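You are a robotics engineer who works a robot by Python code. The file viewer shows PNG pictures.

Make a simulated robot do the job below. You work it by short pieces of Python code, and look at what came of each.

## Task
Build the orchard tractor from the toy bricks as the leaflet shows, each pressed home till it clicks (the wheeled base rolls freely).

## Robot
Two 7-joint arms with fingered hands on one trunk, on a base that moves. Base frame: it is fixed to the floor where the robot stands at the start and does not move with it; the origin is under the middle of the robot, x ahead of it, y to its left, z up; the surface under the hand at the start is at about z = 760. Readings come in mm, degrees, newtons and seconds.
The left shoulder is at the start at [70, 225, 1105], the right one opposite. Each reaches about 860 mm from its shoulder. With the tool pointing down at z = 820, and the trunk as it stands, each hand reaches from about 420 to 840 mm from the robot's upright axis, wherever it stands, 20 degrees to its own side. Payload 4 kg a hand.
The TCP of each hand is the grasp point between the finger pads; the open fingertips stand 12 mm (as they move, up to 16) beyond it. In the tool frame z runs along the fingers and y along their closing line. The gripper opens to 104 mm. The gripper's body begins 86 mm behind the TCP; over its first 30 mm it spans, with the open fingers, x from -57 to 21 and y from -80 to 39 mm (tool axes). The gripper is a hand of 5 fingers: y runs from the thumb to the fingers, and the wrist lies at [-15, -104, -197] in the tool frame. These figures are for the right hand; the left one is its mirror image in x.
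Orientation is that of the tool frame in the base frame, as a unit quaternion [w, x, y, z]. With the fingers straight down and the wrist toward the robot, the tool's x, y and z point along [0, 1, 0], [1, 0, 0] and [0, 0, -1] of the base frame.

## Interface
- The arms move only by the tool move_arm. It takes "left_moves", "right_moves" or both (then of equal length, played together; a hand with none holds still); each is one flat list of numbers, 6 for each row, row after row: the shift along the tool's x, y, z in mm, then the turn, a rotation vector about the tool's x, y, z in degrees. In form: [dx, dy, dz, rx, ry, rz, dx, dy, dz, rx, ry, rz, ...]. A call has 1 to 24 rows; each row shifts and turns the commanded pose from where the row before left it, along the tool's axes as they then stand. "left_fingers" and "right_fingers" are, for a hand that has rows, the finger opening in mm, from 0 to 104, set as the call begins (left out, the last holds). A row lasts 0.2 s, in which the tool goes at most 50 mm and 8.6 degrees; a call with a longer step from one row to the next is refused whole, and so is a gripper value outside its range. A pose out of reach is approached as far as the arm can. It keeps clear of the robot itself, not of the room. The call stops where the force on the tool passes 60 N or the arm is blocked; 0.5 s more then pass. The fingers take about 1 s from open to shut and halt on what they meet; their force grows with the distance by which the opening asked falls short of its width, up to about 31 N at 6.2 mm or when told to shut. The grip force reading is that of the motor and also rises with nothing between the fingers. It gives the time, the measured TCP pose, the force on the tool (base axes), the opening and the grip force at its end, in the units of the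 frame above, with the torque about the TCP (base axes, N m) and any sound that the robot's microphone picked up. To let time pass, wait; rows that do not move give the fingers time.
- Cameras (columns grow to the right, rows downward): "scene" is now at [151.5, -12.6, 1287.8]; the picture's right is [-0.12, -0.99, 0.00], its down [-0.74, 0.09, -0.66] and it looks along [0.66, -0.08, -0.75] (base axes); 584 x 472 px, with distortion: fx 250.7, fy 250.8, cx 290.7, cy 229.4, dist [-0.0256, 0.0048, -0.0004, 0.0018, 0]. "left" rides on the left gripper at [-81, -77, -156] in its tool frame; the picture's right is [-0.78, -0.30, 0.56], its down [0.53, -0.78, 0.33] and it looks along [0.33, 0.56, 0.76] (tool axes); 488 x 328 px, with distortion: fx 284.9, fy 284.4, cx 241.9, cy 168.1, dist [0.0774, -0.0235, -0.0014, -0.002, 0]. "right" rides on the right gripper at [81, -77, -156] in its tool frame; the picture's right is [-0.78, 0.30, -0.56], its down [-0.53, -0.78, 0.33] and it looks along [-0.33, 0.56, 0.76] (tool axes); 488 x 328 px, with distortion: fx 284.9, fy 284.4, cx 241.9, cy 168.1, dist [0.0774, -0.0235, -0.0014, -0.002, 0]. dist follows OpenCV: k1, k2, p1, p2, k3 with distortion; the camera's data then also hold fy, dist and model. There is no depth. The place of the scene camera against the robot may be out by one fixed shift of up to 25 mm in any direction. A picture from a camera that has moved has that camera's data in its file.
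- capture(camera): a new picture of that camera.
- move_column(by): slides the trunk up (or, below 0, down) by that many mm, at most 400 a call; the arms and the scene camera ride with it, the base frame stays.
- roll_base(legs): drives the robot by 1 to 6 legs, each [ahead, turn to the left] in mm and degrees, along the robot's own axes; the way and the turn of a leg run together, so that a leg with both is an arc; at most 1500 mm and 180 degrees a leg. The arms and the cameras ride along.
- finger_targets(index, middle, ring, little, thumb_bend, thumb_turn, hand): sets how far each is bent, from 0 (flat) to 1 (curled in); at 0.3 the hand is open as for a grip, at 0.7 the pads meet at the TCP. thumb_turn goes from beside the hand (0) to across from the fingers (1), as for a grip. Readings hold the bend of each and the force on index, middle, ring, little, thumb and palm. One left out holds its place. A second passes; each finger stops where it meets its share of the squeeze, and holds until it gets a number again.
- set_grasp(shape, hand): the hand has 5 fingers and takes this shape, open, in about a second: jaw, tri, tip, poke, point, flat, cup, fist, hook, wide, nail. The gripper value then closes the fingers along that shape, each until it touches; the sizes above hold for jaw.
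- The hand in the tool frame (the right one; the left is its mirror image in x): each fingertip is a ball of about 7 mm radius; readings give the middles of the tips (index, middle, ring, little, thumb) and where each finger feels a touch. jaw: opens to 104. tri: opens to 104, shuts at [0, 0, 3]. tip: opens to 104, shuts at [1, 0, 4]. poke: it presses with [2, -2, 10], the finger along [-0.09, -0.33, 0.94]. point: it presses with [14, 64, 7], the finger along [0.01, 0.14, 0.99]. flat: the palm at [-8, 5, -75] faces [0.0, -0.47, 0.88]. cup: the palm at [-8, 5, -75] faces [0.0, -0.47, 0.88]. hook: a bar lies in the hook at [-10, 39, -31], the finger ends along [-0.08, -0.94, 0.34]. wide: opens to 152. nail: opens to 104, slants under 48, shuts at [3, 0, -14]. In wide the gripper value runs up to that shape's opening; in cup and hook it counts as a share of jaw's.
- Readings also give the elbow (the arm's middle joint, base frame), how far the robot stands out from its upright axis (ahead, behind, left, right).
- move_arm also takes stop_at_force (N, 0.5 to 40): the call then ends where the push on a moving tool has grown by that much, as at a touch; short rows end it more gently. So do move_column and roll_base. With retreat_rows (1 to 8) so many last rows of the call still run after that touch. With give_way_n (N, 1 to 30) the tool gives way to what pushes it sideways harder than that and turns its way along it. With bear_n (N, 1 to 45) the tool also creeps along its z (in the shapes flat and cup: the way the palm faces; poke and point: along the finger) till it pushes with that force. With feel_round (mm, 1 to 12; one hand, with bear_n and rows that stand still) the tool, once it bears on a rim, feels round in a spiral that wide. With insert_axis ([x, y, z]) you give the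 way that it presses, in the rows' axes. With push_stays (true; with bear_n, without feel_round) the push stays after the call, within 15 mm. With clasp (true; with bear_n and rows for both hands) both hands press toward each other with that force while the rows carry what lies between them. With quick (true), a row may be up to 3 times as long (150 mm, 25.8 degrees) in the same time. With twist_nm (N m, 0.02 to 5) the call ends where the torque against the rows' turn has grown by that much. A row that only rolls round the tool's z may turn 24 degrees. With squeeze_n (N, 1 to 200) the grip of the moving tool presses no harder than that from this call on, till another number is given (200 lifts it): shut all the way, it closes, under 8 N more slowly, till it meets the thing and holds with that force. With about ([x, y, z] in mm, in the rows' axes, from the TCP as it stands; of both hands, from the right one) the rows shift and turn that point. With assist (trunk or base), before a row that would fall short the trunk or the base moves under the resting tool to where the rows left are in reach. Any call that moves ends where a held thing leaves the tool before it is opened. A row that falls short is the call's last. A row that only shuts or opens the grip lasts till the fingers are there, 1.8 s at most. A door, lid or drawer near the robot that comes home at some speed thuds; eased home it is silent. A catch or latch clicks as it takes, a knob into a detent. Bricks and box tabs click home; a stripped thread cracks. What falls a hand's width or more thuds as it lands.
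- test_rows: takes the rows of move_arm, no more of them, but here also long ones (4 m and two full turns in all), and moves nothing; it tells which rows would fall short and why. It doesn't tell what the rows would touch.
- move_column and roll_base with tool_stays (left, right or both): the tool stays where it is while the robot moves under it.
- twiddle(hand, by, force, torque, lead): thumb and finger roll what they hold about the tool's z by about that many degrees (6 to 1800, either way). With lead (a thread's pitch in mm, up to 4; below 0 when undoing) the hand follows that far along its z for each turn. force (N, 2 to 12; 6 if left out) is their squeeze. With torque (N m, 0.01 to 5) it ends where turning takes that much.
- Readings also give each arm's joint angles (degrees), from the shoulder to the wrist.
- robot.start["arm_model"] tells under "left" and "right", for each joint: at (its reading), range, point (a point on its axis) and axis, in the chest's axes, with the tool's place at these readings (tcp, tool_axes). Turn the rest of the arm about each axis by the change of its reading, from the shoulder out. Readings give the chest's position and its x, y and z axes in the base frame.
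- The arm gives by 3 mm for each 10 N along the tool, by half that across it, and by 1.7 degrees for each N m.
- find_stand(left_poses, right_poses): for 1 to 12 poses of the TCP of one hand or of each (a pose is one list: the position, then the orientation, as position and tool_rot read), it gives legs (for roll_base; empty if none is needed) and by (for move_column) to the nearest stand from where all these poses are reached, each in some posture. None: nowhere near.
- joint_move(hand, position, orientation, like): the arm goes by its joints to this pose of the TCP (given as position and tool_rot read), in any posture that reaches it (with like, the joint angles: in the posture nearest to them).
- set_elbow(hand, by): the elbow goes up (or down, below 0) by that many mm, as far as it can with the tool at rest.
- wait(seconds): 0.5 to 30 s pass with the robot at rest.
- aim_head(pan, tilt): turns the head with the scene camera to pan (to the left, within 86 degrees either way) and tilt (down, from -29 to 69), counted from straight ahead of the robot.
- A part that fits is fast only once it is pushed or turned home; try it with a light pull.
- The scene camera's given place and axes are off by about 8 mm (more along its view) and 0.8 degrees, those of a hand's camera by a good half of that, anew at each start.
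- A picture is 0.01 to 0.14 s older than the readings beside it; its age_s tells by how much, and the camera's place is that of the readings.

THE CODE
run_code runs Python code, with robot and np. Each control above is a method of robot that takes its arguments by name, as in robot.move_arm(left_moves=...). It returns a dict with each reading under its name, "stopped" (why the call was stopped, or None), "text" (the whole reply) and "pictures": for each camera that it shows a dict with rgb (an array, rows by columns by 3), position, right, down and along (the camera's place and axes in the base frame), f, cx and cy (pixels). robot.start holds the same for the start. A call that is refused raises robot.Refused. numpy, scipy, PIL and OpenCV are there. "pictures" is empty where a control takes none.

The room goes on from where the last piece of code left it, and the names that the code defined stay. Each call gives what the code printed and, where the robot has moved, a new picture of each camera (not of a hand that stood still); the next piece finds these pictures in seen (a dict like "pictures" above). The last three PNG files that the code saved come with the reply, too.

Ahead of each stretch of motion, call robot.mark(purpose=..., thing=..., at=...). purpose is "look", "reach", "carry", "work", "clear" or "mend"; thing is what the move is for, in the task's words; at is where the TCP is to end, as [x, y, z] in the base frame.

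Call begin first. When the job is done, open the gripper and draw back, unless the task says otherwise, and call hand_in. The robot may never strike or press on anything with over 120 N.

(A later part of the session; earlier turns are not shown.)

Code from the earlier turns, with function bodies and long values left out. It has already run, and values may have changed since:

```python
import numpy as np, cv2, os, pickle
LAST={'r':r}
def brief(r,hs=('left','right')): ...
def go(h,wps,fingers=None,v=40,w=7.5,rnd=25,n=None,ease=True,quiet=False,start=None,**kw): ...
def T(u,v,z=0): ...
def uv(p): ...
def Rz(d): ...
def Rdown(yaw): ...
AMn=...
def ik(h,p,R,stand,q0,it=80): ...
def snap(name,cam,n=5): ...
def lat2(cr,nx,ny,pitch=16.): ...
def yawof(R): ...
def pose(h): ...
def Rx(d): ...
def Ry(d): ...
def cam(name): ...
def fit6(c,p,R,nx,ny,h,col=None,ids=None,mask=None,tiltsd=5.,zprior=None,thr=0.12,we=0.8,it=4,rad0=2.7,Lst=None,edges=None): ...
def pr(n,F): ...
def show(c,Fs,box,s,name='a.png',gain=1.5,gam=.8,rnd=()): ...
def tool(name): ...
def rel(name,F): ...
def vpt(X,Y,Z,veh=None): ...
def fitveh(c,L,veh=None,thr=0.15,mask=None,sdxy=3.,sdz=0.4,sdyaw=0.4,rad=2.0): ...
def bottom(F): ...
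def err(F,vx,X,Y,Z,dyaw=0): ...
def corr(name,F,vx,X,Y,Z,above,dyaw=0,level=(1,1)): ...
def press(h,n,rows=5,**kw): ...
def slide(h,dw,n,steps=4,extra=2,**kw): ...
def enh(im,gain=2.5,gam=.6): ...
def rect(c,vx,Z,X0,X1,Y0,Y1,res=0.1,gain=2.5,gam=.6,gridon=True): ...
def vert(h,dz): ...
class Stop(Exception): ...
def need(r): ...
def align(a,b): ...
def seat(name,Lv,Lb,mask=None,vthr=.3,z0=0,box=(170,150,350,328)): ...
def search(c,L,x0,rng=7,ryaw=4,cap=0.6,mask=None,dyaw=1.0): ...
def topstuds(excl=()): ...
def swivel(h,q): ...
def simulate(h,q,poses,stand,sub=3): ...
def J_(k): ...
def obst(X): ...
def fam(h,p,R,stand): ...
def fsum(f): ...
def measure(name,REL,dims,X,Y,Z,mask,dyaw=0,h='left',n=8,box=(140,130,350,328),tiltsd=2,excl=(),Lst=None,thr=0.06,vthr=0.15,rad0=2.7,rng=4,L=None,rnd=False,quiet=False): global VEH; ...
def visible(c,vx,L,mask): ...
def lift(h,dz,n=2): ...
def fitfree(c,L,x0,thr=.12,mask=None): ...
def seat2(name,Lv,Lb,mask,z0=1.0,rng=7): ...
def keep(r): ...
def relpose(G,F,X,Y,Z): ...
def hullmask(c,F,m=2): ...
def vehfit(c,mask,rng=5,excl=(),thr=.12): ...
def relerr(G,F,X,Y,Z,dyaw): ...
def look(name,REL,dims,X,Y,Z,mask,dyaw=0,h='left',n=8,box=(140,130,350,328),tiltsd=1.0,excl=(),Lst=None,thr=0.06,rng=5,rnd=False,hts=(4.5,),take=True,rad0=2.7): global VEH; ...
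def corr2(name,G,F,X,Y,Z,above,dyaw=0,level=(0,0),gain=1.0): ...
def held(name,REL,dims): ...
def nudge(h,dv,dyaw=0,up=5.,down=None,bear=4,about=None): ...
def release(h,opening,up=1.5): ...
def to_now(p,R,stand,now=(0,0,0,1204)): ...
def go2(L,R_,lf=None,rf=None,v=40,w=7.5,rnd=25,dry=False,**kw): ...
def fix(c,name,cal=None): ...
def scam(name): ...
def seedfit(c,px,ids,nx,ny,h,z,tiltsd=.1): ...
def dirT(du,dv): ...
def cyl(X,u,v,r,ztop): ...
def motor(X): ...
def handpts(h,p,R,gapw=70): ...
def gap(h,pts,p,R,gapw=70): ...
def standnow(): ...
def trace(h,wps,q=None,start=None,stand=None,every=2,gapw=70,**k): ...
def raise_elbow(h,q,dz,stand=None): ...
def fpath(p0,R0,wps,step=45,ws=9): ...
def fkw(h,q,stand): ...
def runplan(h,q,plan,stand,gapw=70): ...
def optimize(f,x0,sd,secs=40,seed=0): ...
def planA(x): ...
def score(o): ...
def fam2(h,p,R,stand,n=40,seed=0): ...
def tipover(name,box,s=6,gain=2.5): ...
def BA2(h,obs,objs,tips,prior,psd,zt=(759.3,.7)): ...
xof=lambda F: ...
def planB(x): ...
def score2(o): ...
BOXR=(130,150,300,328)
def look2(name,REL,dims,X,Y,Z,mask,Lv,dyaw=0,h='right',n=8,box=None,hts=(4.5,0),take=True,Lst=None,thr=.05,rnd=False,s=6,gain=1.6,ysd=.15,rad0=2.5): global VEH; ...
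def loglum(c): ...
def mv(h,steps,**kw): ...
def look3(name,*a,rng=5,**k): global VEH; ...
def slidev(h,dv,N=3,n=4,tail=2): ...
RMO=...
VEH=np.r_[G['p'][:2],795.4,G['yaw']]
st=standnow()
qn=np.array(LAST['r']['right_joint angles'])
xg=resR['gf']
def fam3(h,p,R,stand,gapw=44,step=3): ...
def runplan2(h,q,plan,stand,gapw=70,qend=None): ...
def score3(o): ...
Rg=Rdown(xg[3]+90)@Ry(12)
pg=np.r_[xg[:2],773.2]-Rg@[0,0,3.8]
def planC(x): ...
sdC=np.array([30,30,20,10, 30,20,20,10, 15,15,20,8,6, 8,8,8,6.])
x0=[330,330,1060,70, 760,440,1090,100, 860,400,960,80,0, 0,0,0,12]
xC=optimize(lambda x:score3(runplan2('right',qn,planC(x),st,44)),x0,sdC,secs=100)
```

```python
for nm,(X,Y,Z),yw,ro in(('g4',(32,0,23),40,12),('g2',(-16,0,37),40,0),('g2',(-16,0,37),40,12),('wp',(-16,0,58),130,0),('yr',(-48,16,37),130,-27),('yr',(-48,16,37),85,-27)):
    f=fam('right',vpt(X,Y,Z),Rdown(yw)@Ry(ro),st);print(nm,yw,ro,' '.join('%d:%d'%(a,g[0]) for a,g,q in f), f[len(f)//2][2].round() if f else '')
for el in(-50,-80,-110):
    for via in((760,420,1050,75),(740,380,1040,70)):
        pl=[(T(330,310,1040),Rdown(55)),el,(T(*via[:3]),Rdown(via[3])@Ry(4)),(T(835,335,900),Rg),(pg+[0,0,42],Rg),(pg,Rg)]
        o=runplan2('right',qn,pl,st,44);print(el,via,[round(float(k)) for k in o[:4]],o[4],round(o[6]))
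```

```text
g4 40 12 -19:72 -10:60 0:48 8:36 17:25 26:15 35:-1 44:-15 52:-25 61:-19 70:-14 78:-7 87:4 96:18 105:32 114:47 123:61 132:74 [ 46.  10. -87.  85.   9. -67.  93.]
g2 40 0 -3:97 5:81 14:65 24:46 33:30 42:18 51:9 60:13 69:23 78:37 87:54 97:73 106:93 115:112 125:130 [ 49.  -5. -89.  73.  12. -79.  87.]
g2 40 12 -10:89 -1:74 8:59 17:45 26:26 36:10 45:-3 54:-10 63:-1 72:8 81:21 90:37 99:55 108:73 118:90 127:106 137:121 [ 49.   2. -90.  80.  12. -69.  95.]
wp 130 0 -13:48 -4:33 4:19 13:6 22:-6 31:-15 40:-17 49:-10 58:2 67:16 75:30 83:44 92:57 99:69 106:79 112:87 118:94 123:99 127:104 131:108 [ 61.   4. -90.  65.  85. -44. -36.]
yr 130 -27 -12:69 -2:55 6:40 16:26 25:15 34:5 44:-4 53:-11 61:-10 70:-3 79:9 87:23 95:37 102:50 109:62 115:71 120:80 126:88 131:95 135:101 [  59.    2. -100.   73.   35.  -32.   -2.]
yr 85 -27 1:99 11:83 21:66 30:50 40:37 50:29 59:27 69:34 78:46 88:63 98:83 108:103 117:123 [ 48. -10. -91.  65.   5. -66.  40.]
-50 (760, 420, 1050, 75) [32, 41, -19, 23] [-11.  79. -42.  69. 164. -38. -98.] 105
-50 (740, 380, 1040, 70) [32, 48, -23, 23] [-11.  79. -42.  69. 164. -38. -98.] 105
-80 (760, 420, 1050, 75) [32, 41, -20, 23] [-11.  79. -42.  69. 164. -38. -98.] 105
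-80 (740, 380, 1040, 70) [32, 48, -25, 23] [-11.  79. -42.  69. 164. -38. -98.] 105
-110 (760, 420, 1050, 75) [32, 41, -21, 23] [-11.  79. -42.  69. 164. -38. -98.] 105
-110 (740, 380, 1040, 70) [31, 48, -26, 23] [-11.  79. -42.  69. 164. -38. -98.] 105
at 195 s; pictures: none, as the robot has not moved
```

```python
q1=runplan2('right',qn,[(T(330,310,1040),Rdown(55))],st,44)[4];print(q1);q2=raise_elbow('right',q1,-80,st);print(q2.round())
qq=trace('right',[(T(760,420,1050),Rdown(75)@Ry(4)),(T(835,335,900),Rg),(pg+[0,0,42],Rg),(pg,Rg)],q=q2,every=1,gapw=44,v=46)
print('--- backwards from a good pick posture')
q3=ik('right',pg,Rg,st,[-25,66,-5,71,130,-43,-82])[0]
qq=trace('right',[(pg+[0,0,42],Rg),(T(835,335,900),Rg),(T(760,380,1040),Rdown(68)@Ry(12)),(T(300,280,1030),Rdown(45)@Ry(12)),(vpt(32,0,70),Rdown(40)@Ry(12)),(vpt(32,0,23),Rdown(40)@Ry(12))],q=q3,every=1,gapw=44,v=46)
```

```text
[ 69.  40. -76. 114.  45. -76.  59.]
[ 51.  33. -53. 114.  37. -87.  46.]
0 [ 350.  311. 1038.] q [ 49  37 -51 116  39 -86  44] e 0 sw 57 elbow [ 725.  234. 1127.] (65, 104, 324)
1 [ 393.  322. 1039.] q [ 47  45 -48 119  45 -81  39] e 0 sw 61 elbow [ 772.  226. 1138.] (72, 100, 294)
2 [ 436.  334. 1041.] q [ 43  54 -44 120  51 -75  34] e 0 sw 65 elbow [ 817.  212. 1155.] (84, 87, 269)
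3 [ 479.  345. 1042.] q [ 40  62 -41 120  58 -69  27] e 0 sw 70 elbow [ 858.  195. 1178.] (102, 73, 249)
4 [ 521.  356. 1043.] q [ 36  71 -38 119  67 -62  19] e 0 sw 77 elbow [ 894.  174. 1207.] (132, 61, 236)
5 [ 564.  368. 1044.] q [ 32  79 -36 116  77 -54   9] e 0 sw 84 elbow [ 920.  154. 1241.] (164, 48, 230)
6 [ 607.  379. 1046.] q [ 28  86 -36 112  90 -48  -4] e 0 sw 91 elbow [ 938.  136. 1275.] (150, 43, 230)
7 [ 649.  391. 1047.] q [ 26  92 -37 107 104 -44 -20] e 0 sw 98 elbow [ 947.  123. 1305.] (134, 67, 221)
8 [ 692.  402. 1048.] q [ 26  96 -40 101 117 -44 -36] e 0 sw 103 elbow [ 950.  114. 1322.] (118, 73, 215)
9 [ 735.  413. 1049.] q [ 27  97 -43  93 127 -49 -50] e 0 sw 105 elbow [ 952.  110. 1328.] (103, 61, 213)
10 [ 770.  409. 1030.] q [ 28  99 -49  89 136 -49 -61] e 0 sw 111 elbow [ 954.  106. 1333.] (103, 65, 194)
11 [788. 389. 995.] q [ 27 100 -57  88 145 -45 -69] e 0 sw 118 elbow [ 955.  102. 1337.] (121, 83, 163)
12 [805. 369. 959.] q [ 27 100 -65  87 153 -42 -77] e 0 sw 125 elbow [ 956.  102. 1333.] (139, 101, 139)
13 [823. 349. 924.] q [ 27  98 -72  84 162 -41 -86] e 0 sw 131 elbow [ 955.  104. 1324.] (145, 91, 118)
14 [833. 331. 885.] q [  52   95 -101   81  164  -40  -90] e 0 sw 133 elbow [ 958.  102. 1299.] (118, 61, 91)
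15 [827. 320. 843.] q [  95   93 -147   81  164  -36  -93] e 7 sw 134 elbow [ 956.  105. 1278.] (91, 44, 60)
16 [824. 313. 799.] q [  90   89 -147   84  164  -27  -92] e 33 sw 139 elbow [ 946.  124. 1279.] (71, 56, 43)
17 [824. 313. 777.] q [-10  78 -42  69 163 -38 -98] e 0 sw 131 elbow [ 943.  106. 1210.] (55, 67, 42)
min gaps (arm, hand, motor) [55 43 42] max err 32.9
--- backwards from a good pick posture
0 [824. 313. 799.] q [-33  69  -2  73 133 -45 -80] e 0 sw 110 elbow [ 955.   59. 1186.] (52, 56, 43)
1 [827. 320. 843.] q [-48  75  12  78 138 -44 -78] e 0 sw 114 elbow [ 966.   63. 1225.] (79, 44, 60)
2 [832. 331. 885.] q [-61  75  29  81 135 -48 -73] e 0 sw 111 elbow [ 971.   57. 1244.] (106, 61, 91)
3 [821. 343. 926.] q [-66  75  41  85 129 -51 -64] e 0 sw 105 elbow [ 974.   52. 1252.] (126, 90, 119)
4 [801. 355. 963.] q [-66  75  48  89 123 -54 -55] e 0 sw 99 elbow [ 974.   53. 1254.] (143, 112, 145)
5 [ 781.  367. 1001.] q [-66  76  54  92 120 -58 -47] e 0 sw 94 elbow [ 973.   59. 1258.] (137, 100, 171)
6 [ 756.  377. 1035.] q [-65  78  59  95 117 -60 -40] e 0 sw 91 elbow [ 970.   70. 1264.] (127, 90, 200)
7 [ 713.  370. 1039.] q [-66  79  59 102 112 -55 -29] e 0 sw 91 elbow [ 968.   75. 1267.] (139, 98, 205)
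8 [ 670.  360. 1038.] q [-66  81  57 109 106 -49 -17] e 0 sw 92 elbow [ 964.   86. 1272.] (153, 94, 206)
9 [ 627.  351. 1037.] q [-66  85  55 114  98 -44  -3] e 0 sw 94 elbow [ 956.  105. 1280.] (167, 70, 211)
10 [ 583.  342. 1036.] q [-66  90  52 119  88 -40  13] e 0 sw 97 elbow [ 942.  130. 1292.] (180, 63, 220)
11 [ 540.  332. 1035.] q [-66  98  50 122  76 -37  32] e 0 sw 101 elbow [ 920.  162. 1308.] (178, 65, 224)
12 [ 497.  323. 1034.] q [-66 107  48 124  64 -36  52] e 0 sw 105 elbow [ 888.  195. 1328.] (170, 79, 237)
13 [ 454.  313. 1033.] q [-66 117  47 124  54 -36  71] e 0 sw 110 elbow [ 844.  227. 1349.] (162, 90, 257)
14 [ 410.  304. 1032.] q [-66 127  46 124  48 -38  88] e 0 sw 115 elbow [ 792.  252. 1369.] (155, 77, 282)
15 [ 367.  295. 1031.] q [-66 138  46 121  45 -40 100] e 0 sw 120 elbow [ 735.  266. 1387.] (149, 80, 312)
16 [ 324.  285. 1031.] q [-66 147  46 118  45 -41 109] e 5 sw 123 elbow [ 685.  270. 1399.] (147, 100, 345)
17 [ 288.  270. 1013.] q [-66 147  46 119  42 -37 114] e 42 sw 124 elbow [ 685.  270. 1399.] (143, 117, 363)
18 [266. 250. 980.] q [-66 147  43 120  36 -34 121] e 78 sw 126 elbow [ 686.  271. 1398.] (130, 107, 362)
19 [243. 231. 947.] q [-66 147  41 121  34 -31 124] e 117 sw 127 elbow [ 686.  271. 1397.] (118, 102, 367)
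20 [221. 211. 914.] q [-66 147  41 120  36 -27 122] e 156 sw 127 elbow [ 687.  271. 1397.] (111, 103, 376)
21 [198. 192. 881.] q [-66 147  39 121  34 -25 125] e 196 sw 128 elbow [ 687.  271. 1396.] (107, 117, 386)
22 [187. 182. 841.] q [-66 147  37 122  31 -24 129] e 233 sw 129 elbow [ 688.  271. 1396.] (98, 121, 382)
23 [187. 182. 818.] q [-66 147  36 121  29 -23 129] e 248 sw 130 elbow [ 688.  271. 1395.] (93, 116, 375)
min gaps (arm, hand, motor) [52 44 43] max err 247.8
at 195 s; pictures: none, as the robot has not moved
```

```python
def best(h,p,R,s,gapw=44,lo=60):
    rg=AMn[h][3];o=[(a,g[0],q,np.min(np.minimum(q-rg[:,0],rg[:,1]-q))) for a,g,q in fam(h,p,R,s) if a>lo]
    ok=[k for k in o if k[1]>=30 and k[3]>=4]
    return '%d-%d q1 %d..%d q2 %d..%d q4 %d'%(ok[0][0],ok[-1][0],ok[0][2][0],ok[-1][2][0],ok[0][2][1],ok[-1][2][1],ok[0][2][3]) if ok else 'none(%s)'%(max([k[1] for k in o]) if o else '-')
TG={'pick g4':(pg,Rg),'pick g2':(T(859,227,777),Rdown(103)@Ry(12)),'pick bl':(T(867,103,777),Rdown(103)@Ry(12)),'pick yr':(T(685,505,777),Rdown(105)@Ry(-27)),'pick wp':(T(823,429,754),Rdown(-22.6)),
 'put g4':(vpt(32,0,23),Rdown(40)@Ry(12)),'put g2':(vpt(-16,0,37),Rdown(40)@Ry(12)),'put yr':(vpt(-48,16,37),Rdown(110)@Ry(-27)),'put wp':(vpt(-16,0,58),Rdown(130))}
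for hd in(13,20,27):
    s2=(st[0],st[1],hd,st[3]);print('heading',hd)
    for k,(p_,R_) in TG.items():print('   ',k,best('right',p_,R_,s2))
```

```text
heading 13
    pick g4 87-123 q1 41..63 q2 45..46 q4 52
    pick g2 67-132 q1 29..67 q2 42..47 q4 54
    pick bl 63-143 q1 -4..76 q2 44..62 q4 81
    pick yr none(-)
    pick wp 136-136 q1 73..73 q2 24..24 q4 54
    put g4 none(38)
    put g2 none(-)
    put yr none(-)
    put wp none(-)
heading 20
    pick g4 84-122 q1 26..57 q2 52..57 q4 59
    pick g2 65-136 q1 14..66 q2 46..57 q4 60
    pick bl 69-144 q1 -17..70 q2 45..72 q4 84
    pick yr none(-)
    pick wp 123-139 q1 67..74 q2 39..34 q4 62
    put g4 96-96 q1 66..66 q2 -18..-18 q4 65
    put g2 none(53)
    put yr none(-)
    put wp none(-)
heading 27
    pick g4 83-123 q1 8..46 q2 56..67 q4 64
    pick g2 62-139 q1 0..61 q2 46..67 q4 64
    pick bl 65-150 q1 -27..64 q2 37..81 q4 86
    pick yr 92-105 q1 51..55 q2 35..36 q4 32
    pick wp 120-141 q1 61..74 q2 50..44 q4 69
    put g4 103-112 q1 70..75 q2 -12..-16 q4 72
    put g2 68-98 q1 53..68 q2 -13..-18 q4 66
    put yr 62-72 q1 49..54 q2 -17..-18 q4 57
    put wp 67-93 q1 58..67 q2 -16..-18 q4 44
at 195 s; pictures: none, as the robot has not moved
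```

```python
def show2(o): return [round(float(k)) for k in o[:4]],o[4].astype(int).tolist(),round(o[6])
for hd in(26,29,32):
    s2=(st[0],st[1],hd,st[3]);print('heading',hd)
    f=fam('right',pg,Rg,s2)
    for sw in(88,100,112):
        q3=min(f,key=lambda k:abs(k[0]-sw))[2]
        for via in((760,380,1040),(740,430,1060)):
            pl=[(pg+[0,0,42],Rg),(T(835,335,900),Rg),(T(*via),Rdown(68)@Ry(12)),(T(330,300,1030),Rdown(48)@Ry(12)),(vpt(32,0,70),Rdown(40)@Ry(12)),(vpt(32,0,23),Rdown(40)@Ry(12))]
            o=runplan2('right',q3,pl,s2,44);print('  ',sw,q3.round().astype(int),via,show2(o),'sw end %d'%-swivel('right',o[4]))
```

```text
heading 26
   88 [ 14  59 -36  63 114 -52 -71] (760, 380, 1040) ([1, 48, 7, 0], [37, -7, -79, 72, 5, -62, 73], 10) sw end 42
   88 [ 14  59 -36  63 114 -52 -71] (740, 430, 1060) ([1, 37, 8, 0], [38, -7, -80, 72, 5, -61, 74], 10) sw end 43
   100 [ 23  63 -53  63 126 -47 -75] (760, 380, 1040) ([8, 48, 4, 0], [42, -6, -86, 72, 9, -61, 79], 11) sw end 51
   100 [ 23  63 -53  63 126 -47 -75] (740, 430, 1060) ([10, 37, 5, 0], [43, -6, -87, 72, 10, -61, 81], 11) sw end 53
   112 [ 33  65 -71  63 138 -43 -80] (760, 380, 1040) ([14, 48, 2, 0], [49, -6, -94, 72, 14, -59, 87], 12) sw end 63
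   112 [ 33  65 -71  63 138 -43 -80] (740, 430, 1060) ([13, 37, 3, 0], [50, -7, -96, 72, 16, -59, 89], 12) sw end 64
heading 29
   88 [  4  58 -22  65 110 -54 -70] (760, 380, 1040) ([-10, 48, 6, 0], [33, -5, -73, 74, 1, -63, 70], 10) sw end 36
   88 [  4  58 -22  65 110 -54 -70] (740, 430, 1060) ([-10, 37, 8, 0], [34, -5, -74, 74, 2, -63, 71], 10) sw end 37
   100 [ 11  63 -39  65 123 -48 -74] (760, 380, 1040) ([-7, 48, 1, 0], [37, -4, -77, 74, 4, -63, 74], 11) sw end 42
   100 [ 11  63 -39  65 123 -48 -74] (740, 430, 1060) ([-6, 37, 2, 0], [38, -4, -79, 74, 5, -63, 76], 10) sw end 44
   112 [ 25  68 -64  65 140 -42 -82] (760, 380, 1040) ([7, 48, -2, 0], [45, -3, -88, 74, 10, -62, 84], 12) sw end 56
   112 [ 25  68 -64  65 140 -42 -82] (740, 430, 1060) ([7, 37, -1, 0], [46, -3, -90, 74, 11, -62, 85], 12) sw end 58
heading 32
   88 [ -4  59 -16  66 112 -53 -72] (760, 380, 1040) ([-17, 48, 0, 0], [32, -2, -70, 77, 0, -65, 70], 11) sw end 35
   88 [ -4  59 -16  66 112 -53 -72] (740, 430, 1060) ([-17, 37, 4, 0], [33, -2, -71, 77, 1, -65, 71], 11) sw end 37
   100 [  2  65 -32  66 125 -47 -76] (760, 380, 1040) ([-16, 48, -5, 0], [33, -2, -72, 77, 1, -65, 72], 12) sw end 37
   100 [  2  65 -32  66 125 -47 -76] (740, 430, 1060) ([-15, 37, -2, 0], [35, -1, -74, 77, 2, -64, 74], 10) sw end 40
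   112 [ 11  70 -49  66 137 -43 -81] (760, 380, 1040) ([-13, 48, -7, 0], [37, -1, -77, 77, 4, -64, 77], 12) sw end 44
   112 [ 11  70 -49  66 137 -43 -81] (740, 430, 1060) ([-10, 37, -5, 0], [38, -1, -79, 77, 5, -64, 79], 11) sw end 46
at 195 s; pictures: none, as the robot has not moved
```

```python
for hd in(40.7,30):
  s2=(st[0],st[1],hd,st[3])
  for ro in(0,12,20):
    R_=Rdown(248)@Ry(ro);f=fam('right',pg,R_,s2)
    print(hd,ro,[(a,g,q.round().astype(int).tolist()) for a,g,q in f if a>85][::2])
for ro in(12,20):
    R_=Rdown(248)@Ry(ro)
    pl=[(T(300,290,1040),Rdown(10)@Ry(ro)),(T(720,370,1060),Rdown(-80)@Ry(ro)),(T(815,325,900),R_),(pg+[0,0,42],R_),(pg,R_)]
    print(show2(runplan2('right',qn,pl,st,44)))
qq=trace('right',pl,every=2,gapw=44,v=46)
```

```text
40.7 0 [(87, (8, 91, 31), [11, 59, -37, 79, 50, -99, 163]), (98, (32, 91, 31), [21, 63, -54, 79, 59, -93, 168]), (107, (51, 91, 31), [33, 66, -73, 79, 66, -88, 170])]
40.7 12 []
40.7 20 []
30 0 [(86, (7, 91, 31), [36, 50, -63, 71, 52, -99, 163]), (98, (30, 91, 31), [46, 52, -81, 71, 62, -93, 167]), (109, (51, 91, 31), [57, 52, -99, 71, 72, -87, 169]), (121, (69, 91, 31), [67, 50, -117, 71, 81, -80, 171]), (134, (83, 91, 31), [76, 46, -134, 71, 91, -72, 172])]
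30 12 []
30 20 []
([-27, 66, 0, 5], [2, 53, -26, 86, 33, -102, 171], 34)
([-54, 66, 0, 16], [-3, 47, -19, 88, 19, -105, 172], 30)
0 [132. 156. 863.] q [ 54  -9 -91  72  16 -84  89] e 0 sw 63 elbow [ 476.  154. 1104.] (33, 187, 467)
2 [186. 200. 920.] q [ 55   5 -85  92  16 -92  96] e 0 sw 63 elbow [ 541.  203. 1109.] (31, 170, 412)
4 [241. 243. 977.] q [ 56  17 -77 106  19 -97 101] e 0 sw 62 elbow [ 604.  232. 1120.] (53, 125, 373)
6 [ 297.  286. 1033.] q [ 56  28 -68 116  23 -99 106] e 0 sw 62 elbow [ 665.  246. 1135.] (76, 115, 350)
8 [ 364.  302. 1043.] q [  54   34  -64  123   22 -109  115] e 0 sw 62 elbow [ 703.  243. 1134.] (75, 102, 310)
10 [ 432.  315. 1046.] q [  56   42  -67  128   27 -115  129] e 0 sw 68 elbow [ 745.  246. 1159.] (100, 87, 274)
12 [ 501.  328. 1050.] q [  68   53  -79  130   39 -115  147] e 0 sw 81 elbow [ 788.  252. 1218.] (150, 88, 244)
14 [ 569.  341. 1053.] q [  75   61  -86  131   46 -115  158] e 0 sw 87 elbow [ 828.  239. 1250.] (157, 81, 234)
16 [ 638.  354. 1056.] q [  78   69  -89  128   51 -115  164] e 0 sw 91 elbow [ 865.  216. 1268.] (167, 101, 227)
18 [ 706.  367. 1058.] q [  80   76  -90  124   55 -115  168] e 0 sw 93 elbow [ 895.  190. 1278.] (184, 125, 226)
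20 [ 755.  353. 1001.] q [  35   77  -50  118   50 -115  172] e 8 sw 89 elbow [ 914.  160. 1230.] (138, 102, 174)
22 [799. 333. 928.] q [  -1   66  -16  110   38 -115  172] e 16 sw 79 elbow [ 917.  111. 1155.] (61, 84, 110)
24 [821. 317. 844.] q [  -5   52  -14   99   24 -114  172] e 0 sw 70 elbow [ 888.   80. 1089.] (-15, 86, 58)
26 [824. 313. 777.] q [  -3   47  -19   88   19 -105  172] e 0 sw 69 elbow [ 867.   73. 1065.] (-54, 99, 26)
min gaps (arm, hand, motor) [-54  80  26] max err 15.7
at 195 s; pictures: none, as the robot has not moved
```

```python
for hd in(30,35,40.7):
  for dz in(40,70,100):
    s2=(st[0],st[1],hd,st[3]+dz);f=[k for k in fam('right',pg,Rg,s2) if k[0]>50]
    if not f:print(hd,dz,'none');continue
    for sw in(80,95,110,125):
        k=min(f,key=lambda k:abs(k[0]-sw));q3=k[2]
        pl=[(pg+[0,0,42],Rg),(T(835,335,900),Rg),(T(750,400,1050),Rdown(68)@Ry(12)),(T(330,300,1030),Rdown(48)@Ry(12)),(vpt(32,0,70),Rdown(40)@Ry(12)),(vpt(32,0,23),Rdown(40)@Ry(12))]
        o=runplan2('right',q3,pl,s2,44);print(hd,dz,'sw',k[0],k[1][0],q3.round().astype(int),show2(o),'sw end %d'%-swivel('right',o[4]))
```

```text
30 40 sw 78 20 [  5  51 -17  56 105 -57 -77] ([16, 48, 12, 0], [28, -7, -68, 68, -4, -57, 67], 10) sw end 29
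30 40 sw 92 31 [  9  56 -33  56 119 -51 -80] ([19, 48, 5, 0], [32, -5, -74, 68, -1, -57, 73], 11) sw end 37
30 40 sw 110 42 [ 20  62 -59  56 140 -44 -87] ([24, 48, 1, 0], [39, -4, -85, 68, 5, -57, 82], 13) sw end 50
30 40 sw 124 50 [ 34  64 -84  56 159 -41 -96] ([20, 48, 0, 0], [49, -4, -100, 68, 13, -55, 95], 15) sw end 69
30 70 sw 77 15 [  9  47 -21  47 107 -57 -83] ([39, 48, 13, 0], [26, -9, -66, 61, -7, -51, 67], 12) sw end 25
30 70 sw 92 26 [ 13  52 -37  47 122 -52 -86] ([40, 48, 7, 0], [30, -7, -74, 61, -3, -51, 74], 12) sw end 35
30 70 sw 110 38 [ 23  57 -62  47 143 -46 -93] ([35, 48, 3, 0], [38, -6, -87, 61, 4, -51, 85], 14) sw end 51
30 70 sw 122 44 [ 30  58 -79  47 158 -44 -98] ([32, 48, 2, 0], [45, -6, -98, 61, 9, -51, 93], 16) sw end 65
30 100 sw 83 16 [ 17  45 -32  34 117 -56 -92] ([46, 48, 12, 0], [27, -10, -69, 53, -8, -45, 72], 17) sw end 29
30 100 sw 97 24 [ 20  48 -49  34 132 -52 -96] ([48, 48, 8, 0], [32, -9, -79, 53, -3, -46, 79], 17) sw end 40
30 100 sw 111 31 [  25   50  -66   34  148  -50 -100] ([46, 48, 6, 0], [38, -8, -90, 53, 3, -46, 87], 17) sw end 54
30 100 sw 124 36 [  31   51  -82   34  163  -48 -104] ([44, 48, 3, 0], [44, -9, -101, 53, 9, -45, 96], 19) sw end 67
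35 40 sw 83 21 [ -6  52  -8  58 108 -56 -78] ([7, 48, 3, 0], [26, -2, -65, 73, -6, -59, 69], 11) sw end 29
35 40 sw 97 32 [ -3  59 -24  58 123 -49 -82] ([6, 48, -3, 0], [28, -1, -67, 73, -4, -59, 71], 12) sw end 32
35 40 sw 109 41 [  4  64 -40  58 137 -45 -87] ([8, 48, -6, 0], [30, -1, -70, 73, -3, -59, 74], 13) sw end 35
35 40 sw 124 50 [ 17  68 -65  58 157 -41 -96] ([17, 48, -7, 0], [37, 1, -81, 73, 3, -59, 83], 14) sw end 48
35 70 sw 81 17 [  0  49 -13  49 110 -56 -84] ([30, 48, 6, 0], [24, -4, -62, 66, -9, -53, 68], 12) sw end 25
35 70 sw 96 28 [  3  55 -29  49 125 -51 -88] ([31, 48, 0, 0], [26, -3, -67, 66, -7, -54, 72], 13) sw end 30
35 70 sw 109 37 [  9  59 -45  49 140 -47 -93] ([33, 48, -3, 0], [30, -2, -72, 66, -4, -54, 77], 14) sw end 37
35 70 sw 125 46 [  20   62  -70   49  161  -43 -101] ([27, 48, -5, 0], [38, 0, -85, 66, 2, -54, 87], 16) sw end 53
35 100 sw 80 13 [  6  45 -17  37 112 -57 -92] ([43, 48, 8, 0], [23, -7, -60, 59, -12, -47, 69], 16) sw end 22
35 100 sw 95 23 [  9  50 -33  37 127 -53 -95] ([46, 48, 2, 0], [26, -5, -67, 59, -9, -48, 74], 16) sw end 30
35 100 sw 108 31 [ 14  53 -50  37 143 -50 -99] ([43, 48, -1, 0], [30, -4, -75, 59, -5, -48, 80], 16) sw end 38
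35 100 sw 121 37 [  19   55  -66   37  158  -48 -104] ([39, 48, -2, 0], [35, -3, -84, 59, -1, -49, 87], 17) sw end 49
40.7 40 sw 79 13 [-17  49   9  59 104 -59 -79] ([36, 48, -67, 276], [-66, 147, 33, 120, 25, -20, 133], 36) sw end 132
40.7 40 sw 95 27 [-18  56  -5  59 120 -52 -83] ([53, 48, -67, 276], [-66, 147, 33, 120, 25, -20, 133], 23) sw end 132
40.7 40 sw 109 38 [-15  63 -19  59 136 -46 -88] ([64, 48, -67, 276], [-66, 147, 33, 120, 25, -20, 133], 25) sw end 132
40.7 40 sw 125 49 [ -5  70 -43  59 157 -41 -98] ([74, 48, -67, 276], [-66, 147, 33, 120, 25, -20, 133], 46) sw end 132
40.7 70 sw 78 10 [-11  47   4  50 105 -59 -85] ([21, 48, -2, 0], [21, 0, -57, 72, -11, -55, 69], 17) sw end 23
40.7 70 sw 94 23 [-11  53 -11  50 122 -53 -88] ([52, 48, -67, 301], [-66, 147, 31, 118, 20, -15, 137], 31) sw end 134
40.7 70 sw 108 34 [ -8  59 -26  50 137 -48 -93] ([63, 48, -67, 302], [-66, 147, 25, 117, 164, 12, -12], 22) sw end 139
40.7 70 sw 125 46 [   2   65  -50   50  159  -44 -102] ([72, 48, -67, 302], [-66, 147, 25, 117, 164, 12, -12], 12) sw end 139
40.7 100 sw 77 8 [ -4  45   0  39 107 -60 -92] ([37, 48, 2, 0], [19, -2, -55, 65, -14, -49, 69], 15) sw end 20
40.7 100 sw 92 20 [ -3  50 -16  39 123 -55 -95] ([51, 48, -67, 324], [-66, 147, 24, 117, 164, 12, -12], 16) sw end 140
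40.7 100 sw 107 29 [  0  54 -32  39 139 -51 -99] ([43, 48, -13, 0], [20, -2, -56, 65, -14, -49, 69], 23) sw end 21
40.7 100 sw 126 40 [   8   58  -57   39  162  -48 -107] ([41, 48, -11, 0], [24, 0, -63, 65, -11, -50, 75], 19) sw end 29
at 195 s; pictures: none, as the robot has not moved
```

```python
def trip(s2,pp,RP,pq,RQ,vias,sws,gapw=44):
    f=[k for k in fam('right',pp,RP,s2) if k[0]>40];out=[]
    for sw in sws:
        if not f:break
        k=min(f,key=lambda k:abs(k[0]-sw));pl=[(pp+[0,0,42],RP)]+vias+[(pq+[0,0,47],RQ),(pq,RQ)]
        o=runplan2('right',k[2],pl,s2,gapw);out.append('sw %d(%d,q4 %d)->%d gap %d/%d jm %d e %d'%(k[0],k[1][0],k[2][3],-swivel('right',o[4]),o[0],o[1],o[2],o[3]))
    return ' | '.join(out) or 'unreachable'
R40=Rdown(40)@Ry(12);R103=Rdown(103)@Ry(12)
def alltrips(s2):
    print('stand',np.round(s2),uv([s2[0],s2[1],0]).round())
    print('  g4',trip(s2,pg,Rg,vpt(32,0,23),R40,[(T(835,335,900),Rg),(T(750,400,1050),Rg),(T(330,300,1030),R40)],(100,115)))
    print('  g2',trip(s2,T(859,227,777),R103,vpt(-16,0,37),R40,[(T(885,290,920),R103),(T(780,380,1050),Rdown(90)@Ry(12)),(T(330,300,1030),R40)],(80,100,115)))
    print('  bl',trip(s2,T(867,103,777),R103,vpt(-16,0,56),Rdown(130)@Ry(12),[(T(930,150,900),R103),(T(900,280,1050),R103),(T(700,380,1060),R103),(T(330,300,1030),Rdown(120)@Ry(12))],(70,90,110)))
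    print('  yr',trip(s2,T(685,508,777),Rdown(105)@Ry(-27),vpt(-48,16,37),Rdown(110)@Ry(-27),[(T(680,480,900),Rdown(105)@Ry(-25)),(T(660,440,1070),Rdown(105)@Ry(-15)),(T(330,300,1030),Rdown(105)@Ry(-15))],(90,105)))
    print('  wp',trip(s2,T(823,429,754),Rdown(-22.6),vpt(-16,0,58),Rdown(130),[(T(823,429,900),Rdown(-22.6)),(T(720,400,1060),Rdown(10)),(T(330,300,1030),Rdown(100))],(110,130)))
    for nm,p_,R_ in(('red',np.array([625,264.5,777]),Rdown(-16)),('black',np.array([528.5,289,777]),Rdown(0)),('orange',np.array([455,-72,754]),Rdown(8)),('put red',vpt(-48,-16,37),Rdown(-50)),('put slope',vpt(48,0,43),Rdown(40))):
        f=fam('left',p_,R_,s2);print('  L',nm,'q4 %d'%f[0][2][3] if f else 'none',end=';')
    print()
for fw,hd,dz in((0,30,75),(50,30,75),(50,25,75)):
    b=np.array(st[:2])+fw*np.array([np.cos(np.radians(35)),np.sin(np.radians(35))]);alltrips((b[0],b[1],hd,st[3]+dz))
```

```text
stand [ 236. -258.   30. 1370.] [ 494. -209.    0.]
  g4 sw 98(29,q4 44)->42 gap 41/48 jm 5 e 0 | sw 116(40,q4 44)->60 gap 34/48 jm 2 e 0
  g2 sw 80(28,q4 45)->20 gap 43/61 jm 5 e 0 | sw 102(41,q4 45)->37 gap 51/61 jm 8 e 0 | sw 115(47,q4 45)->48 gap 59/61 jm 6 e 0
  bl sw 70(52,q4 70)->68 gap 54/17 jm -6 e 21 | sw 87(57,q4 70)->68 gap 54/17 jm -6 e 21 | sw 111(60,q4 70)->128 gap 59/17 jm -67 e 364
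  yr unreachable
  wp sw 113(32,q4 51)->68 gap 55/51 jm 1 e 0 | sw 128(47,q4 51)->79 gap 68/48 jm 1 e 0
  L red q4 34;  L black q4 61;  L orange q4 97;  L put red q4 80;  L put slope q4 98;
stand [ 277. -229.   30. 1370.] [ 475. -163.    0.]
  g4 sw 97(32,q4 54)->26 gap 19/48 jm 0 e 0 | sw 115(46,q4 54)->38 gap 24/48 jm -3 e 0
  g2 sw 78(25,q4 53)->10 gap 19/61 jm 8 e 0 | sw 101(43,q4 53)->23 gap 19/61 jm 4 e 0 | sw 114(51,q4 53)->31 gap 22/61 jm 0 e 0
  bl sw 66(46,q4 73)->29 gap 40/17 jm 0 e 0 | sw 93(55,q4 73)->127 gap 54/17 jm -67 e 353 | sw 110(58,q4 73)->127 gap 54/17 jm -67 e 353
  yr sw 87(54,q4 25)->61 gap 49/20 jm 5 e 0 | sw 102(54,q4 25)->78 gap 54/20 jm 5 e 0
  wp sw 112(40,q4 63)->69 gap 51/51 jm -3 e 0 | sw 131(63,q4 63)->87 gap 71/51 jm -3 e 0
  L red q4 55;  L black q4 73;  L orange q4 99;  L put red q4 90;  L put slope q4 105;
stand [ 277. -229.   25. 1370.] [ 475. -163.    0.]
  g4 sw 99(34,q4 51)->37 gap 31/48 jm 5 e 0 | sw 116(46,q4 51)->54 gap 24/48 jm 2 e 0
  g2 sw 82(31,q4 51)->15 gap 27/61 jm 5 e 0 | sw 103(46,q4 51)->31 gap 32/61 jm 7 e 0 | sw 115(52,q4 51)->43 gap 44/61 jm 6 e 0
  bl sw 71(51,q4 72)->63 gap 54/17 jm 0 e 13 | sw 89(56,q4 72)->63 gap 54/17 jm 0 e 13 | sw 112(59,q4 72)->126 gap 57/17 jm -67 e 377
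  yr unreachable
  wp sw 111(36,q4 59)->71 gap 57/51 jm 4 e 0 | sw 132(59,q4 59)->88 gap 72/48 jm 2 e 0
  L red q4 60;  L black q4 76;  L orange q4 100;  L put red q4 93;  L put slope q4 108;
at 195 s; pictures: none, as the robot has not moved
```

```python
s2=(st[0],st[1],30,st[3]+75);p0,R0,_=fkw('right',qn,s2);print(uv(p0),yawof(R0))
for v1,v2 in(((400,310,1040,40),(750,400,1050,68)),((400,310,1040,60),(760,420,1050,85)),((420,320,1040,30),(720,380,1040,50))):
    pl=[(T(*v1[:3]),Rdown(v1[3])@Ry(5)),(T(*v2[:3]),Rdown(v2[3])@Ry(12)),(T(835,335,900),Rg),(pg+[0,0,42],Rg),(pg,Rg)]
    o=runplan2('right',qn,pl,s2,44);print(show2(o),-swivel('right',o[4]))
for hd in(40.6,35,30):
    s_=(st[0],st[1],hd,st[3]+75)
    for h in('left','right'):
        q=np.array(LAST['r'][h+'_joint angles']);p_,R_,pts=fkw(h,q,s_);print(hd,h,uv(p_).round(),'elbow',uv(pts[3]).round(),gap(h,pts,p_,R_))
```

```text
[189.76 208.68 923.51] 29.695681727866496
([42, 48, 3, 0], [29, 57, -76, 45, 156, -45, -98], 18) 120.11573464592962
([42, 47, 6, 0], [29, 57, -77, 45, 156, -45, -99], 16) 121.21270712110538
([41, 48, -1, 0], [29, 57, -76, 45, 155, -45, -98], 22) 120.11553597643389
40.6 left [  -2.   15. 1169.] elbow [  45. -262. 1121.] (514, 451, 751)
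40.6 right [118. 146. 924.] elbow [ 460.  137. 1179.] (108, 219, 500)
35 left [  22.   62. 1169.] elbow [  42. -218. 1121.] (484, 422, 718)
35 right [154. 181. 924.] elbow [ 494.  139. 1179.] (103, 183, 456)
30 left [  47.  102. 1169.] elbow [  43. -179. 1121.] (457, 385, 687)
30 right [190. 209. 924.] elbow [ 524.  138. 1179.] (96, 154, 416)
at 195 s; pictures: none, as the robot has not moved
```

```python
robot.mark(purpose='reach',thing='green 2x4 brick',at=[float(k) for k in pg])
r=need(keep(robot.move_column(by=75)));brief(r)
r=need(keep(robot.roll_base(legs=[[0,-10.6]])));brief(r)
st=standnow();qn=np.array(r['right_joint angles']);print(st)
plg=[(T(400,310,1040),Rdown(55)@Ry(5)),(T(755,410,1050),Rdown(75)@Ry(12)),(T(835,335,900),Rg),(pg+[0,0,42],Rg)]
qq=trace('right',plg+[(pg,Rg)],every=2,gapw=44,v=46)
```

```text
t 196.8 stopped: None | base [236.8, -257.2, 40.6] chest z 1370.5
  left [344.4, 276.0, 1168.1] [0.0, 0.293, 0.956, -0.001] F [0.5, 0.2, -0.3] T [0.02, -0.01, -0.04] gap 78.4 grip 0.0 ff [0.0, 0.0, 0.1, 0.0, 0.0, 0.0] J [15.8, 36.4, 7.9, 137.1, 30.9, -115.2, 31.4]
  right [498.9, 188.1, 922.9] [0.035, 0.42, 0.907, -0.013] F [-0.4, -0.2, -0.5] T [0.03, -0.03, -0.06] gap 75.2 grip 0.0 ff [0.0, 0.0, 0.0, 0.1, 0.1, 0.0] J [53.0, -13.1, -92.2, 65.0, 16.4, -81.6, 86.5]
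t 198.4 stopped: None | base [233.4, -259.3, 30.6] chest z 1369.5
  left [437.6, 247.9, 1169.1] [-0.001, 0.376, 0.927, 0.0] F [-0.5, 0.2, -0.1] T [-0.06, 0.02, 0.01] gap 78.4 grip 0.1 ff [0.0, 0.1, 0.1, 0.1, 0.0, 0.0] J [15.9, 36.4, 7.9, 137.1, 31.0, -115.2, 31.4]
  right [573.8, 134.0, 923.4] [0.034, 0.498, 0.866, -0.015] F [-0.1, -0.6, -0.6] T [0.02, 0.02, 0.06] gap 75.2 grip 0.2 ff [0.0, 0.1, 0.0, 0.0, 0.1, 0.0] J [53.1, -13.0, -92.2, 65.1, 16.4, -81.7, 86.4]
(238.3, -260.2, 30.6, 1369.5)
0 [206. 216. 933.] q [ 54  -8 -92  72  17 -82  85] e 0 sw 65 elbow [ 548.  158. 1180.] (91, 161, 404)
2 [278. 251. 973.] q [ 58  11 -89  93  23 -78  78] e 0 sw 70 elbow [ 645.  206. 1198.] (101, 113, 357)
4 [ 350.  286. 1012.] q [ 62  28 -86 105  32 -68  66] e 0 sw 76 elbow [ 741.  223. 1231.] (132, 76, 313)
6 [ 426.  317. 1041.] q [ 66  45 -84 110  47 -55  50] e 0 sw 83 elbow [ 827.  211. 1269.] (171, 95, 276)
8 [ 512.  342. 1043.] q [ 67  58 -85 109  64 -44  28] e 0 sw 89 elbow [ 894.  177. 1297.] (187, 69, 238)
10 [ 598.  366. 1046.] q [ 67  68 -85 102  90 -40  -4] e 0 sw 94 elbow [ 935.  143. 1317.] (150, 51, 230)
12 [ 683.  390. 1048.] q [ 64  73 -81  90 113 -47 -35] e 0 sw 96 elbow [ 953.  122. 1323.] (112, 78, 216)
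14 [ 764.  401. 1033.] q [ 60  74 -78  75 126 -56 -57] e 0 sw 98 elbow [ 958.  114. 1320.] (90, 65, 196)
16 [802. 366. 961.] q [ 49  77 -80  74 136 -47 -68] e 0 sw 109 elbow [ 968.   95. 1310.] (133, 101, 140)
18 [833. 331. 886.] q [ 37  74 -79  68 149 -42 -84] e 0 sw 119 elbow [ 966.   88. 1284.] (116, 61, 91)
20 [824. 313. 799.] q [ 29  63 -77  54 156 -41 -95] e 0 sw 122 elbow [ 934.   96. 1224.] (58, 55, 43)
21 [824. 313. 777.] q [ 28  58 -76  47 157 -44 -98] e 0 sw 121 elbow [ 918.   99. 1203.] (44, 67, 42)
min gaps (arm, hand, motor) [44 44 42] max err 0.3
at 198 s; pictures: scene, right, left
```

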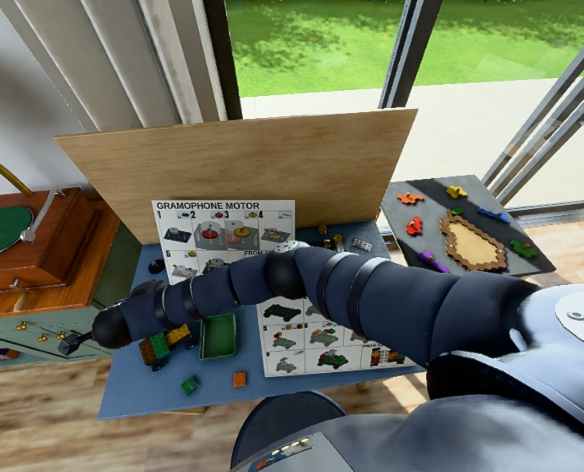

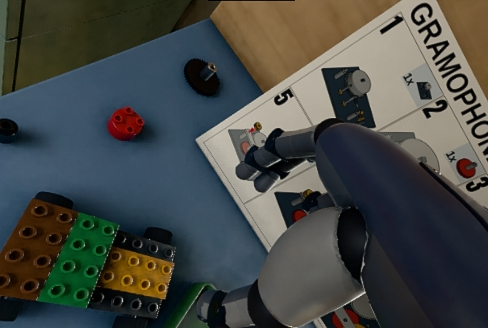

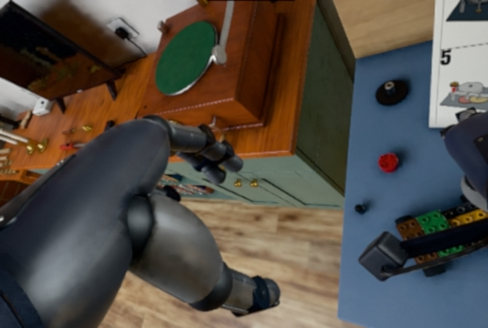

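```python
c=snap('R21','right',8);c=cam('R21');G=vehfit(c,RMO,rng=8,thr=.06);pr('veh',G);print(VEH)
x_,sc=search(c,lat2([(0,0),(0,1),(1,0),(1,1)],2,2),[625,264.5,783,-16],rng=7,ryaw=8);RED=fit6(c,x_[:3],Rz(x_[3]),2,2,19.2,tiltsd=.1,zprior=(783.3,1),thr=.03);pr('red',RED)
show(c,[RED],(90,90,170,160),8,'a.png',gain=2,gam=.7,rnd=(0,));print(LAST['r']['text'][-400:])
```

```text
veh p [529.17 151.45 793.84] yaw -49.57 tilt [-0.37 -0.04] studs 30 edge 0 rms 0.20 sd [0.12 0.07 0.39 0.2  0.23 0.07]
[528.85 152.33 795.4  -49.55]
red p [629.48 260.65 783.27] yaw -10.12 tilt [ 0. -0.] studs 2 edge 0 rms 0.02 sd [0.64 0.33 0.99 0.1  0.1  1.39]
, 2.8]]
right_joint angles: [53.1, -13.0, -92.2, 65.1, 16.4, -81.7, 86.4]
right_elbow: [582.8, -206.0, 1179.4]
trunk travel left (down, up): [-866.0, 74.0]
robot x, y, heading: [233.4, -259.3, 30.6]
stands out: [561.0, 270.0, 499.0, 308.0]
chest position: [238.3, -260.2, 1369.5]
chest axes: [[0.8614, 0.5079, -0.0004], [-0.5079, 0.8614, 0.0007], [0.0007, -0.0004, 1.0]]
head pan, tilt: [-25.1, 52.1]
at 198 s; pictures: a.png
```

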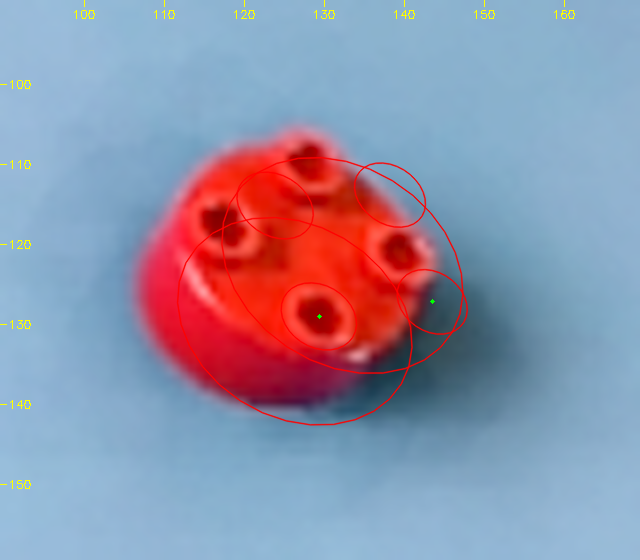

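```python
RED=seedfit(c,[(117.3,117.2),(129.5,129),(127.9,109.5),(139.6,120.8)],[(0,0),(1,0),(0,1),(1,1)],2,2,19.2,782.5);pr('red',RED)
VEH=np.r_[G['p'][:2],795.0,G['yaw']]
r=need(go('right',plg,fingers=46,v=46));print(qq.round(),r['right_elbow'])
c=snap('R22','right',6);c=cam('R22')
L24=lat2([(a,b) for a in range(4) for b in range(2)],4,2)
x_,sc=search(c,L24,xg,rng=7,ryaw=3,mask=RMO);G4=fit6(c,x_[:3],Rz(x_[3]),4,2,19.2,tiltsd=.2,zprior=(783,1.5),thr=.04,mask=RMO);pr('g4',G4)
show(c,[G4],BOXR,5,'a.png',gain=2.5,gam=.7);
```

```text
red p [625.6  264.4  782.87] yaw -71.75 tilt [-0. -0.] studs 4 edge 0 rms 0.08 sd [0.82 0.47 1.45 0.1  0.1  0.71]
t 203.1 stopped: None | base [233.4, -259.3, 30.6] chest z 1370.3
  right [821.1, -462.2, 824.4] [-0.102, 0.187, 0.977, 0.02] F [-0.4, 0.1, -0.9] T [0.01, 0.02, -0.01] gap 45.4 grip 0.0 ff [0.0, 0.0, 0.0, 0.0, 0.1, 0.1] J [24.9, 65.5, -67.8, 59.2, 146.7, -41.7, -88.9]
  >> right joints allow a turn about the tool's z of: [30.0, -40.0]
[ 28.  58. -76.  47. 157. -44. -98.] [622.2, -633.7, 1233.9]
g4 p [ 818.82 -464.23  782.94] yaw -21.96 tilt [-0.05 -0.01] studs 8 edge 0 rms 0.22 sd [0.26 0.2  0.83 0.2  0.21 0.22]
at 203 s; pictures: scene, right, a.png
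```

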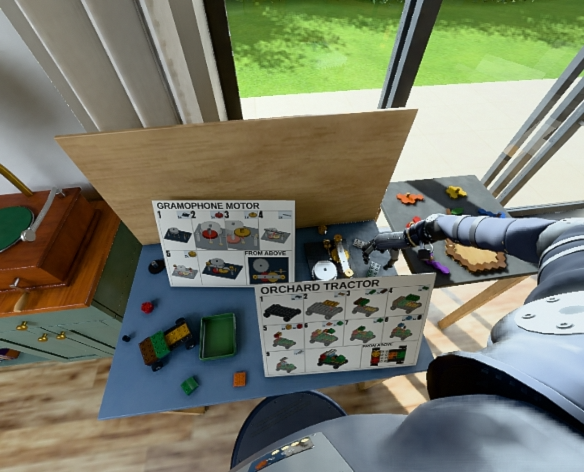

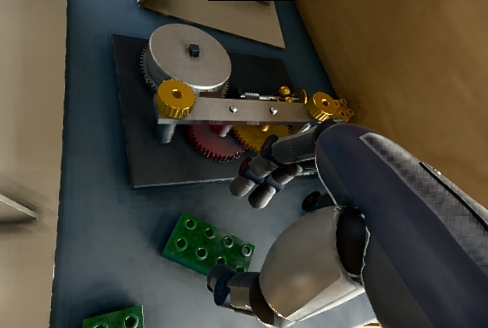

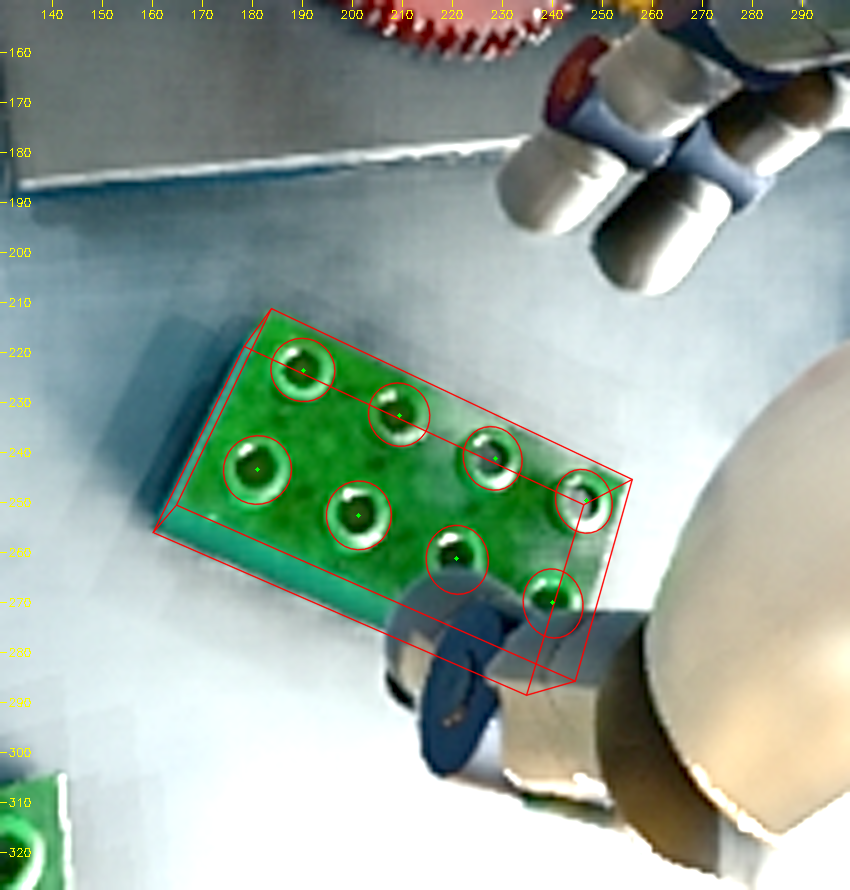

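```python
Rg=Rdown(G4['yaw']+90)@Ry(12);pg=np.r_[G4['p'][:2],773.3]-Rg@[0,0,4]
r=need(go('right',[(pg+[0,0,20],Rg),(pg,Rg)],v=16,rnd=8))
print(pose('right')[0]-pg)
c=snap('R23','right',6);c=cam('R23');G5=fit6(c,G4['p'],G4['R'],4,2,19.2,tiltsd=.2,zprior=(783,1.5),thr=.04,mask=RMO);pr('g4',G5);print(rel('R23',G5))
show(c,[G5],BOXR,5,'a.png',gain=2.5,gam=.7);
```

```text
t 204.3 stopped: None | base [233.4, -259.3, 30.6] chest z 1370.3
  right [817.6, -465.1, 774.0] [-0.102, 0.192, 0.976, 0.022] F [0.1, 0.6, 0.6] T [0.02, -0.01, 0.03] gap 45.4 grip 0.0 ff [0.0, 1.3, 0.0, 0.0, 0.1, 0.0] J [20.2, 55.5, -58.5, 45.1, 142.2, -46.4, -93.7]
  >> right joints allow a turn about the tool's z of: [40.0, -20.0]
[-1.11 -0.4  -3.94]
g4 p [ 818.99 -463.89  781.24] yaw -22.20 tilt [-0.07  0.  ] studs 6 edge 0 rms 0.07 sd [0.29 0.23 0.67 0.2  0.2  0.27]
(array([ 1.57,  1.19, -7.81]), array([[-0.98,  0.  ,  0.21],
       [ 0.  ,  1.  ,  0.  ],
       [-0.21,  0.  , -0.98]]))
at 204 s; pictures: scene, right, a.png
```

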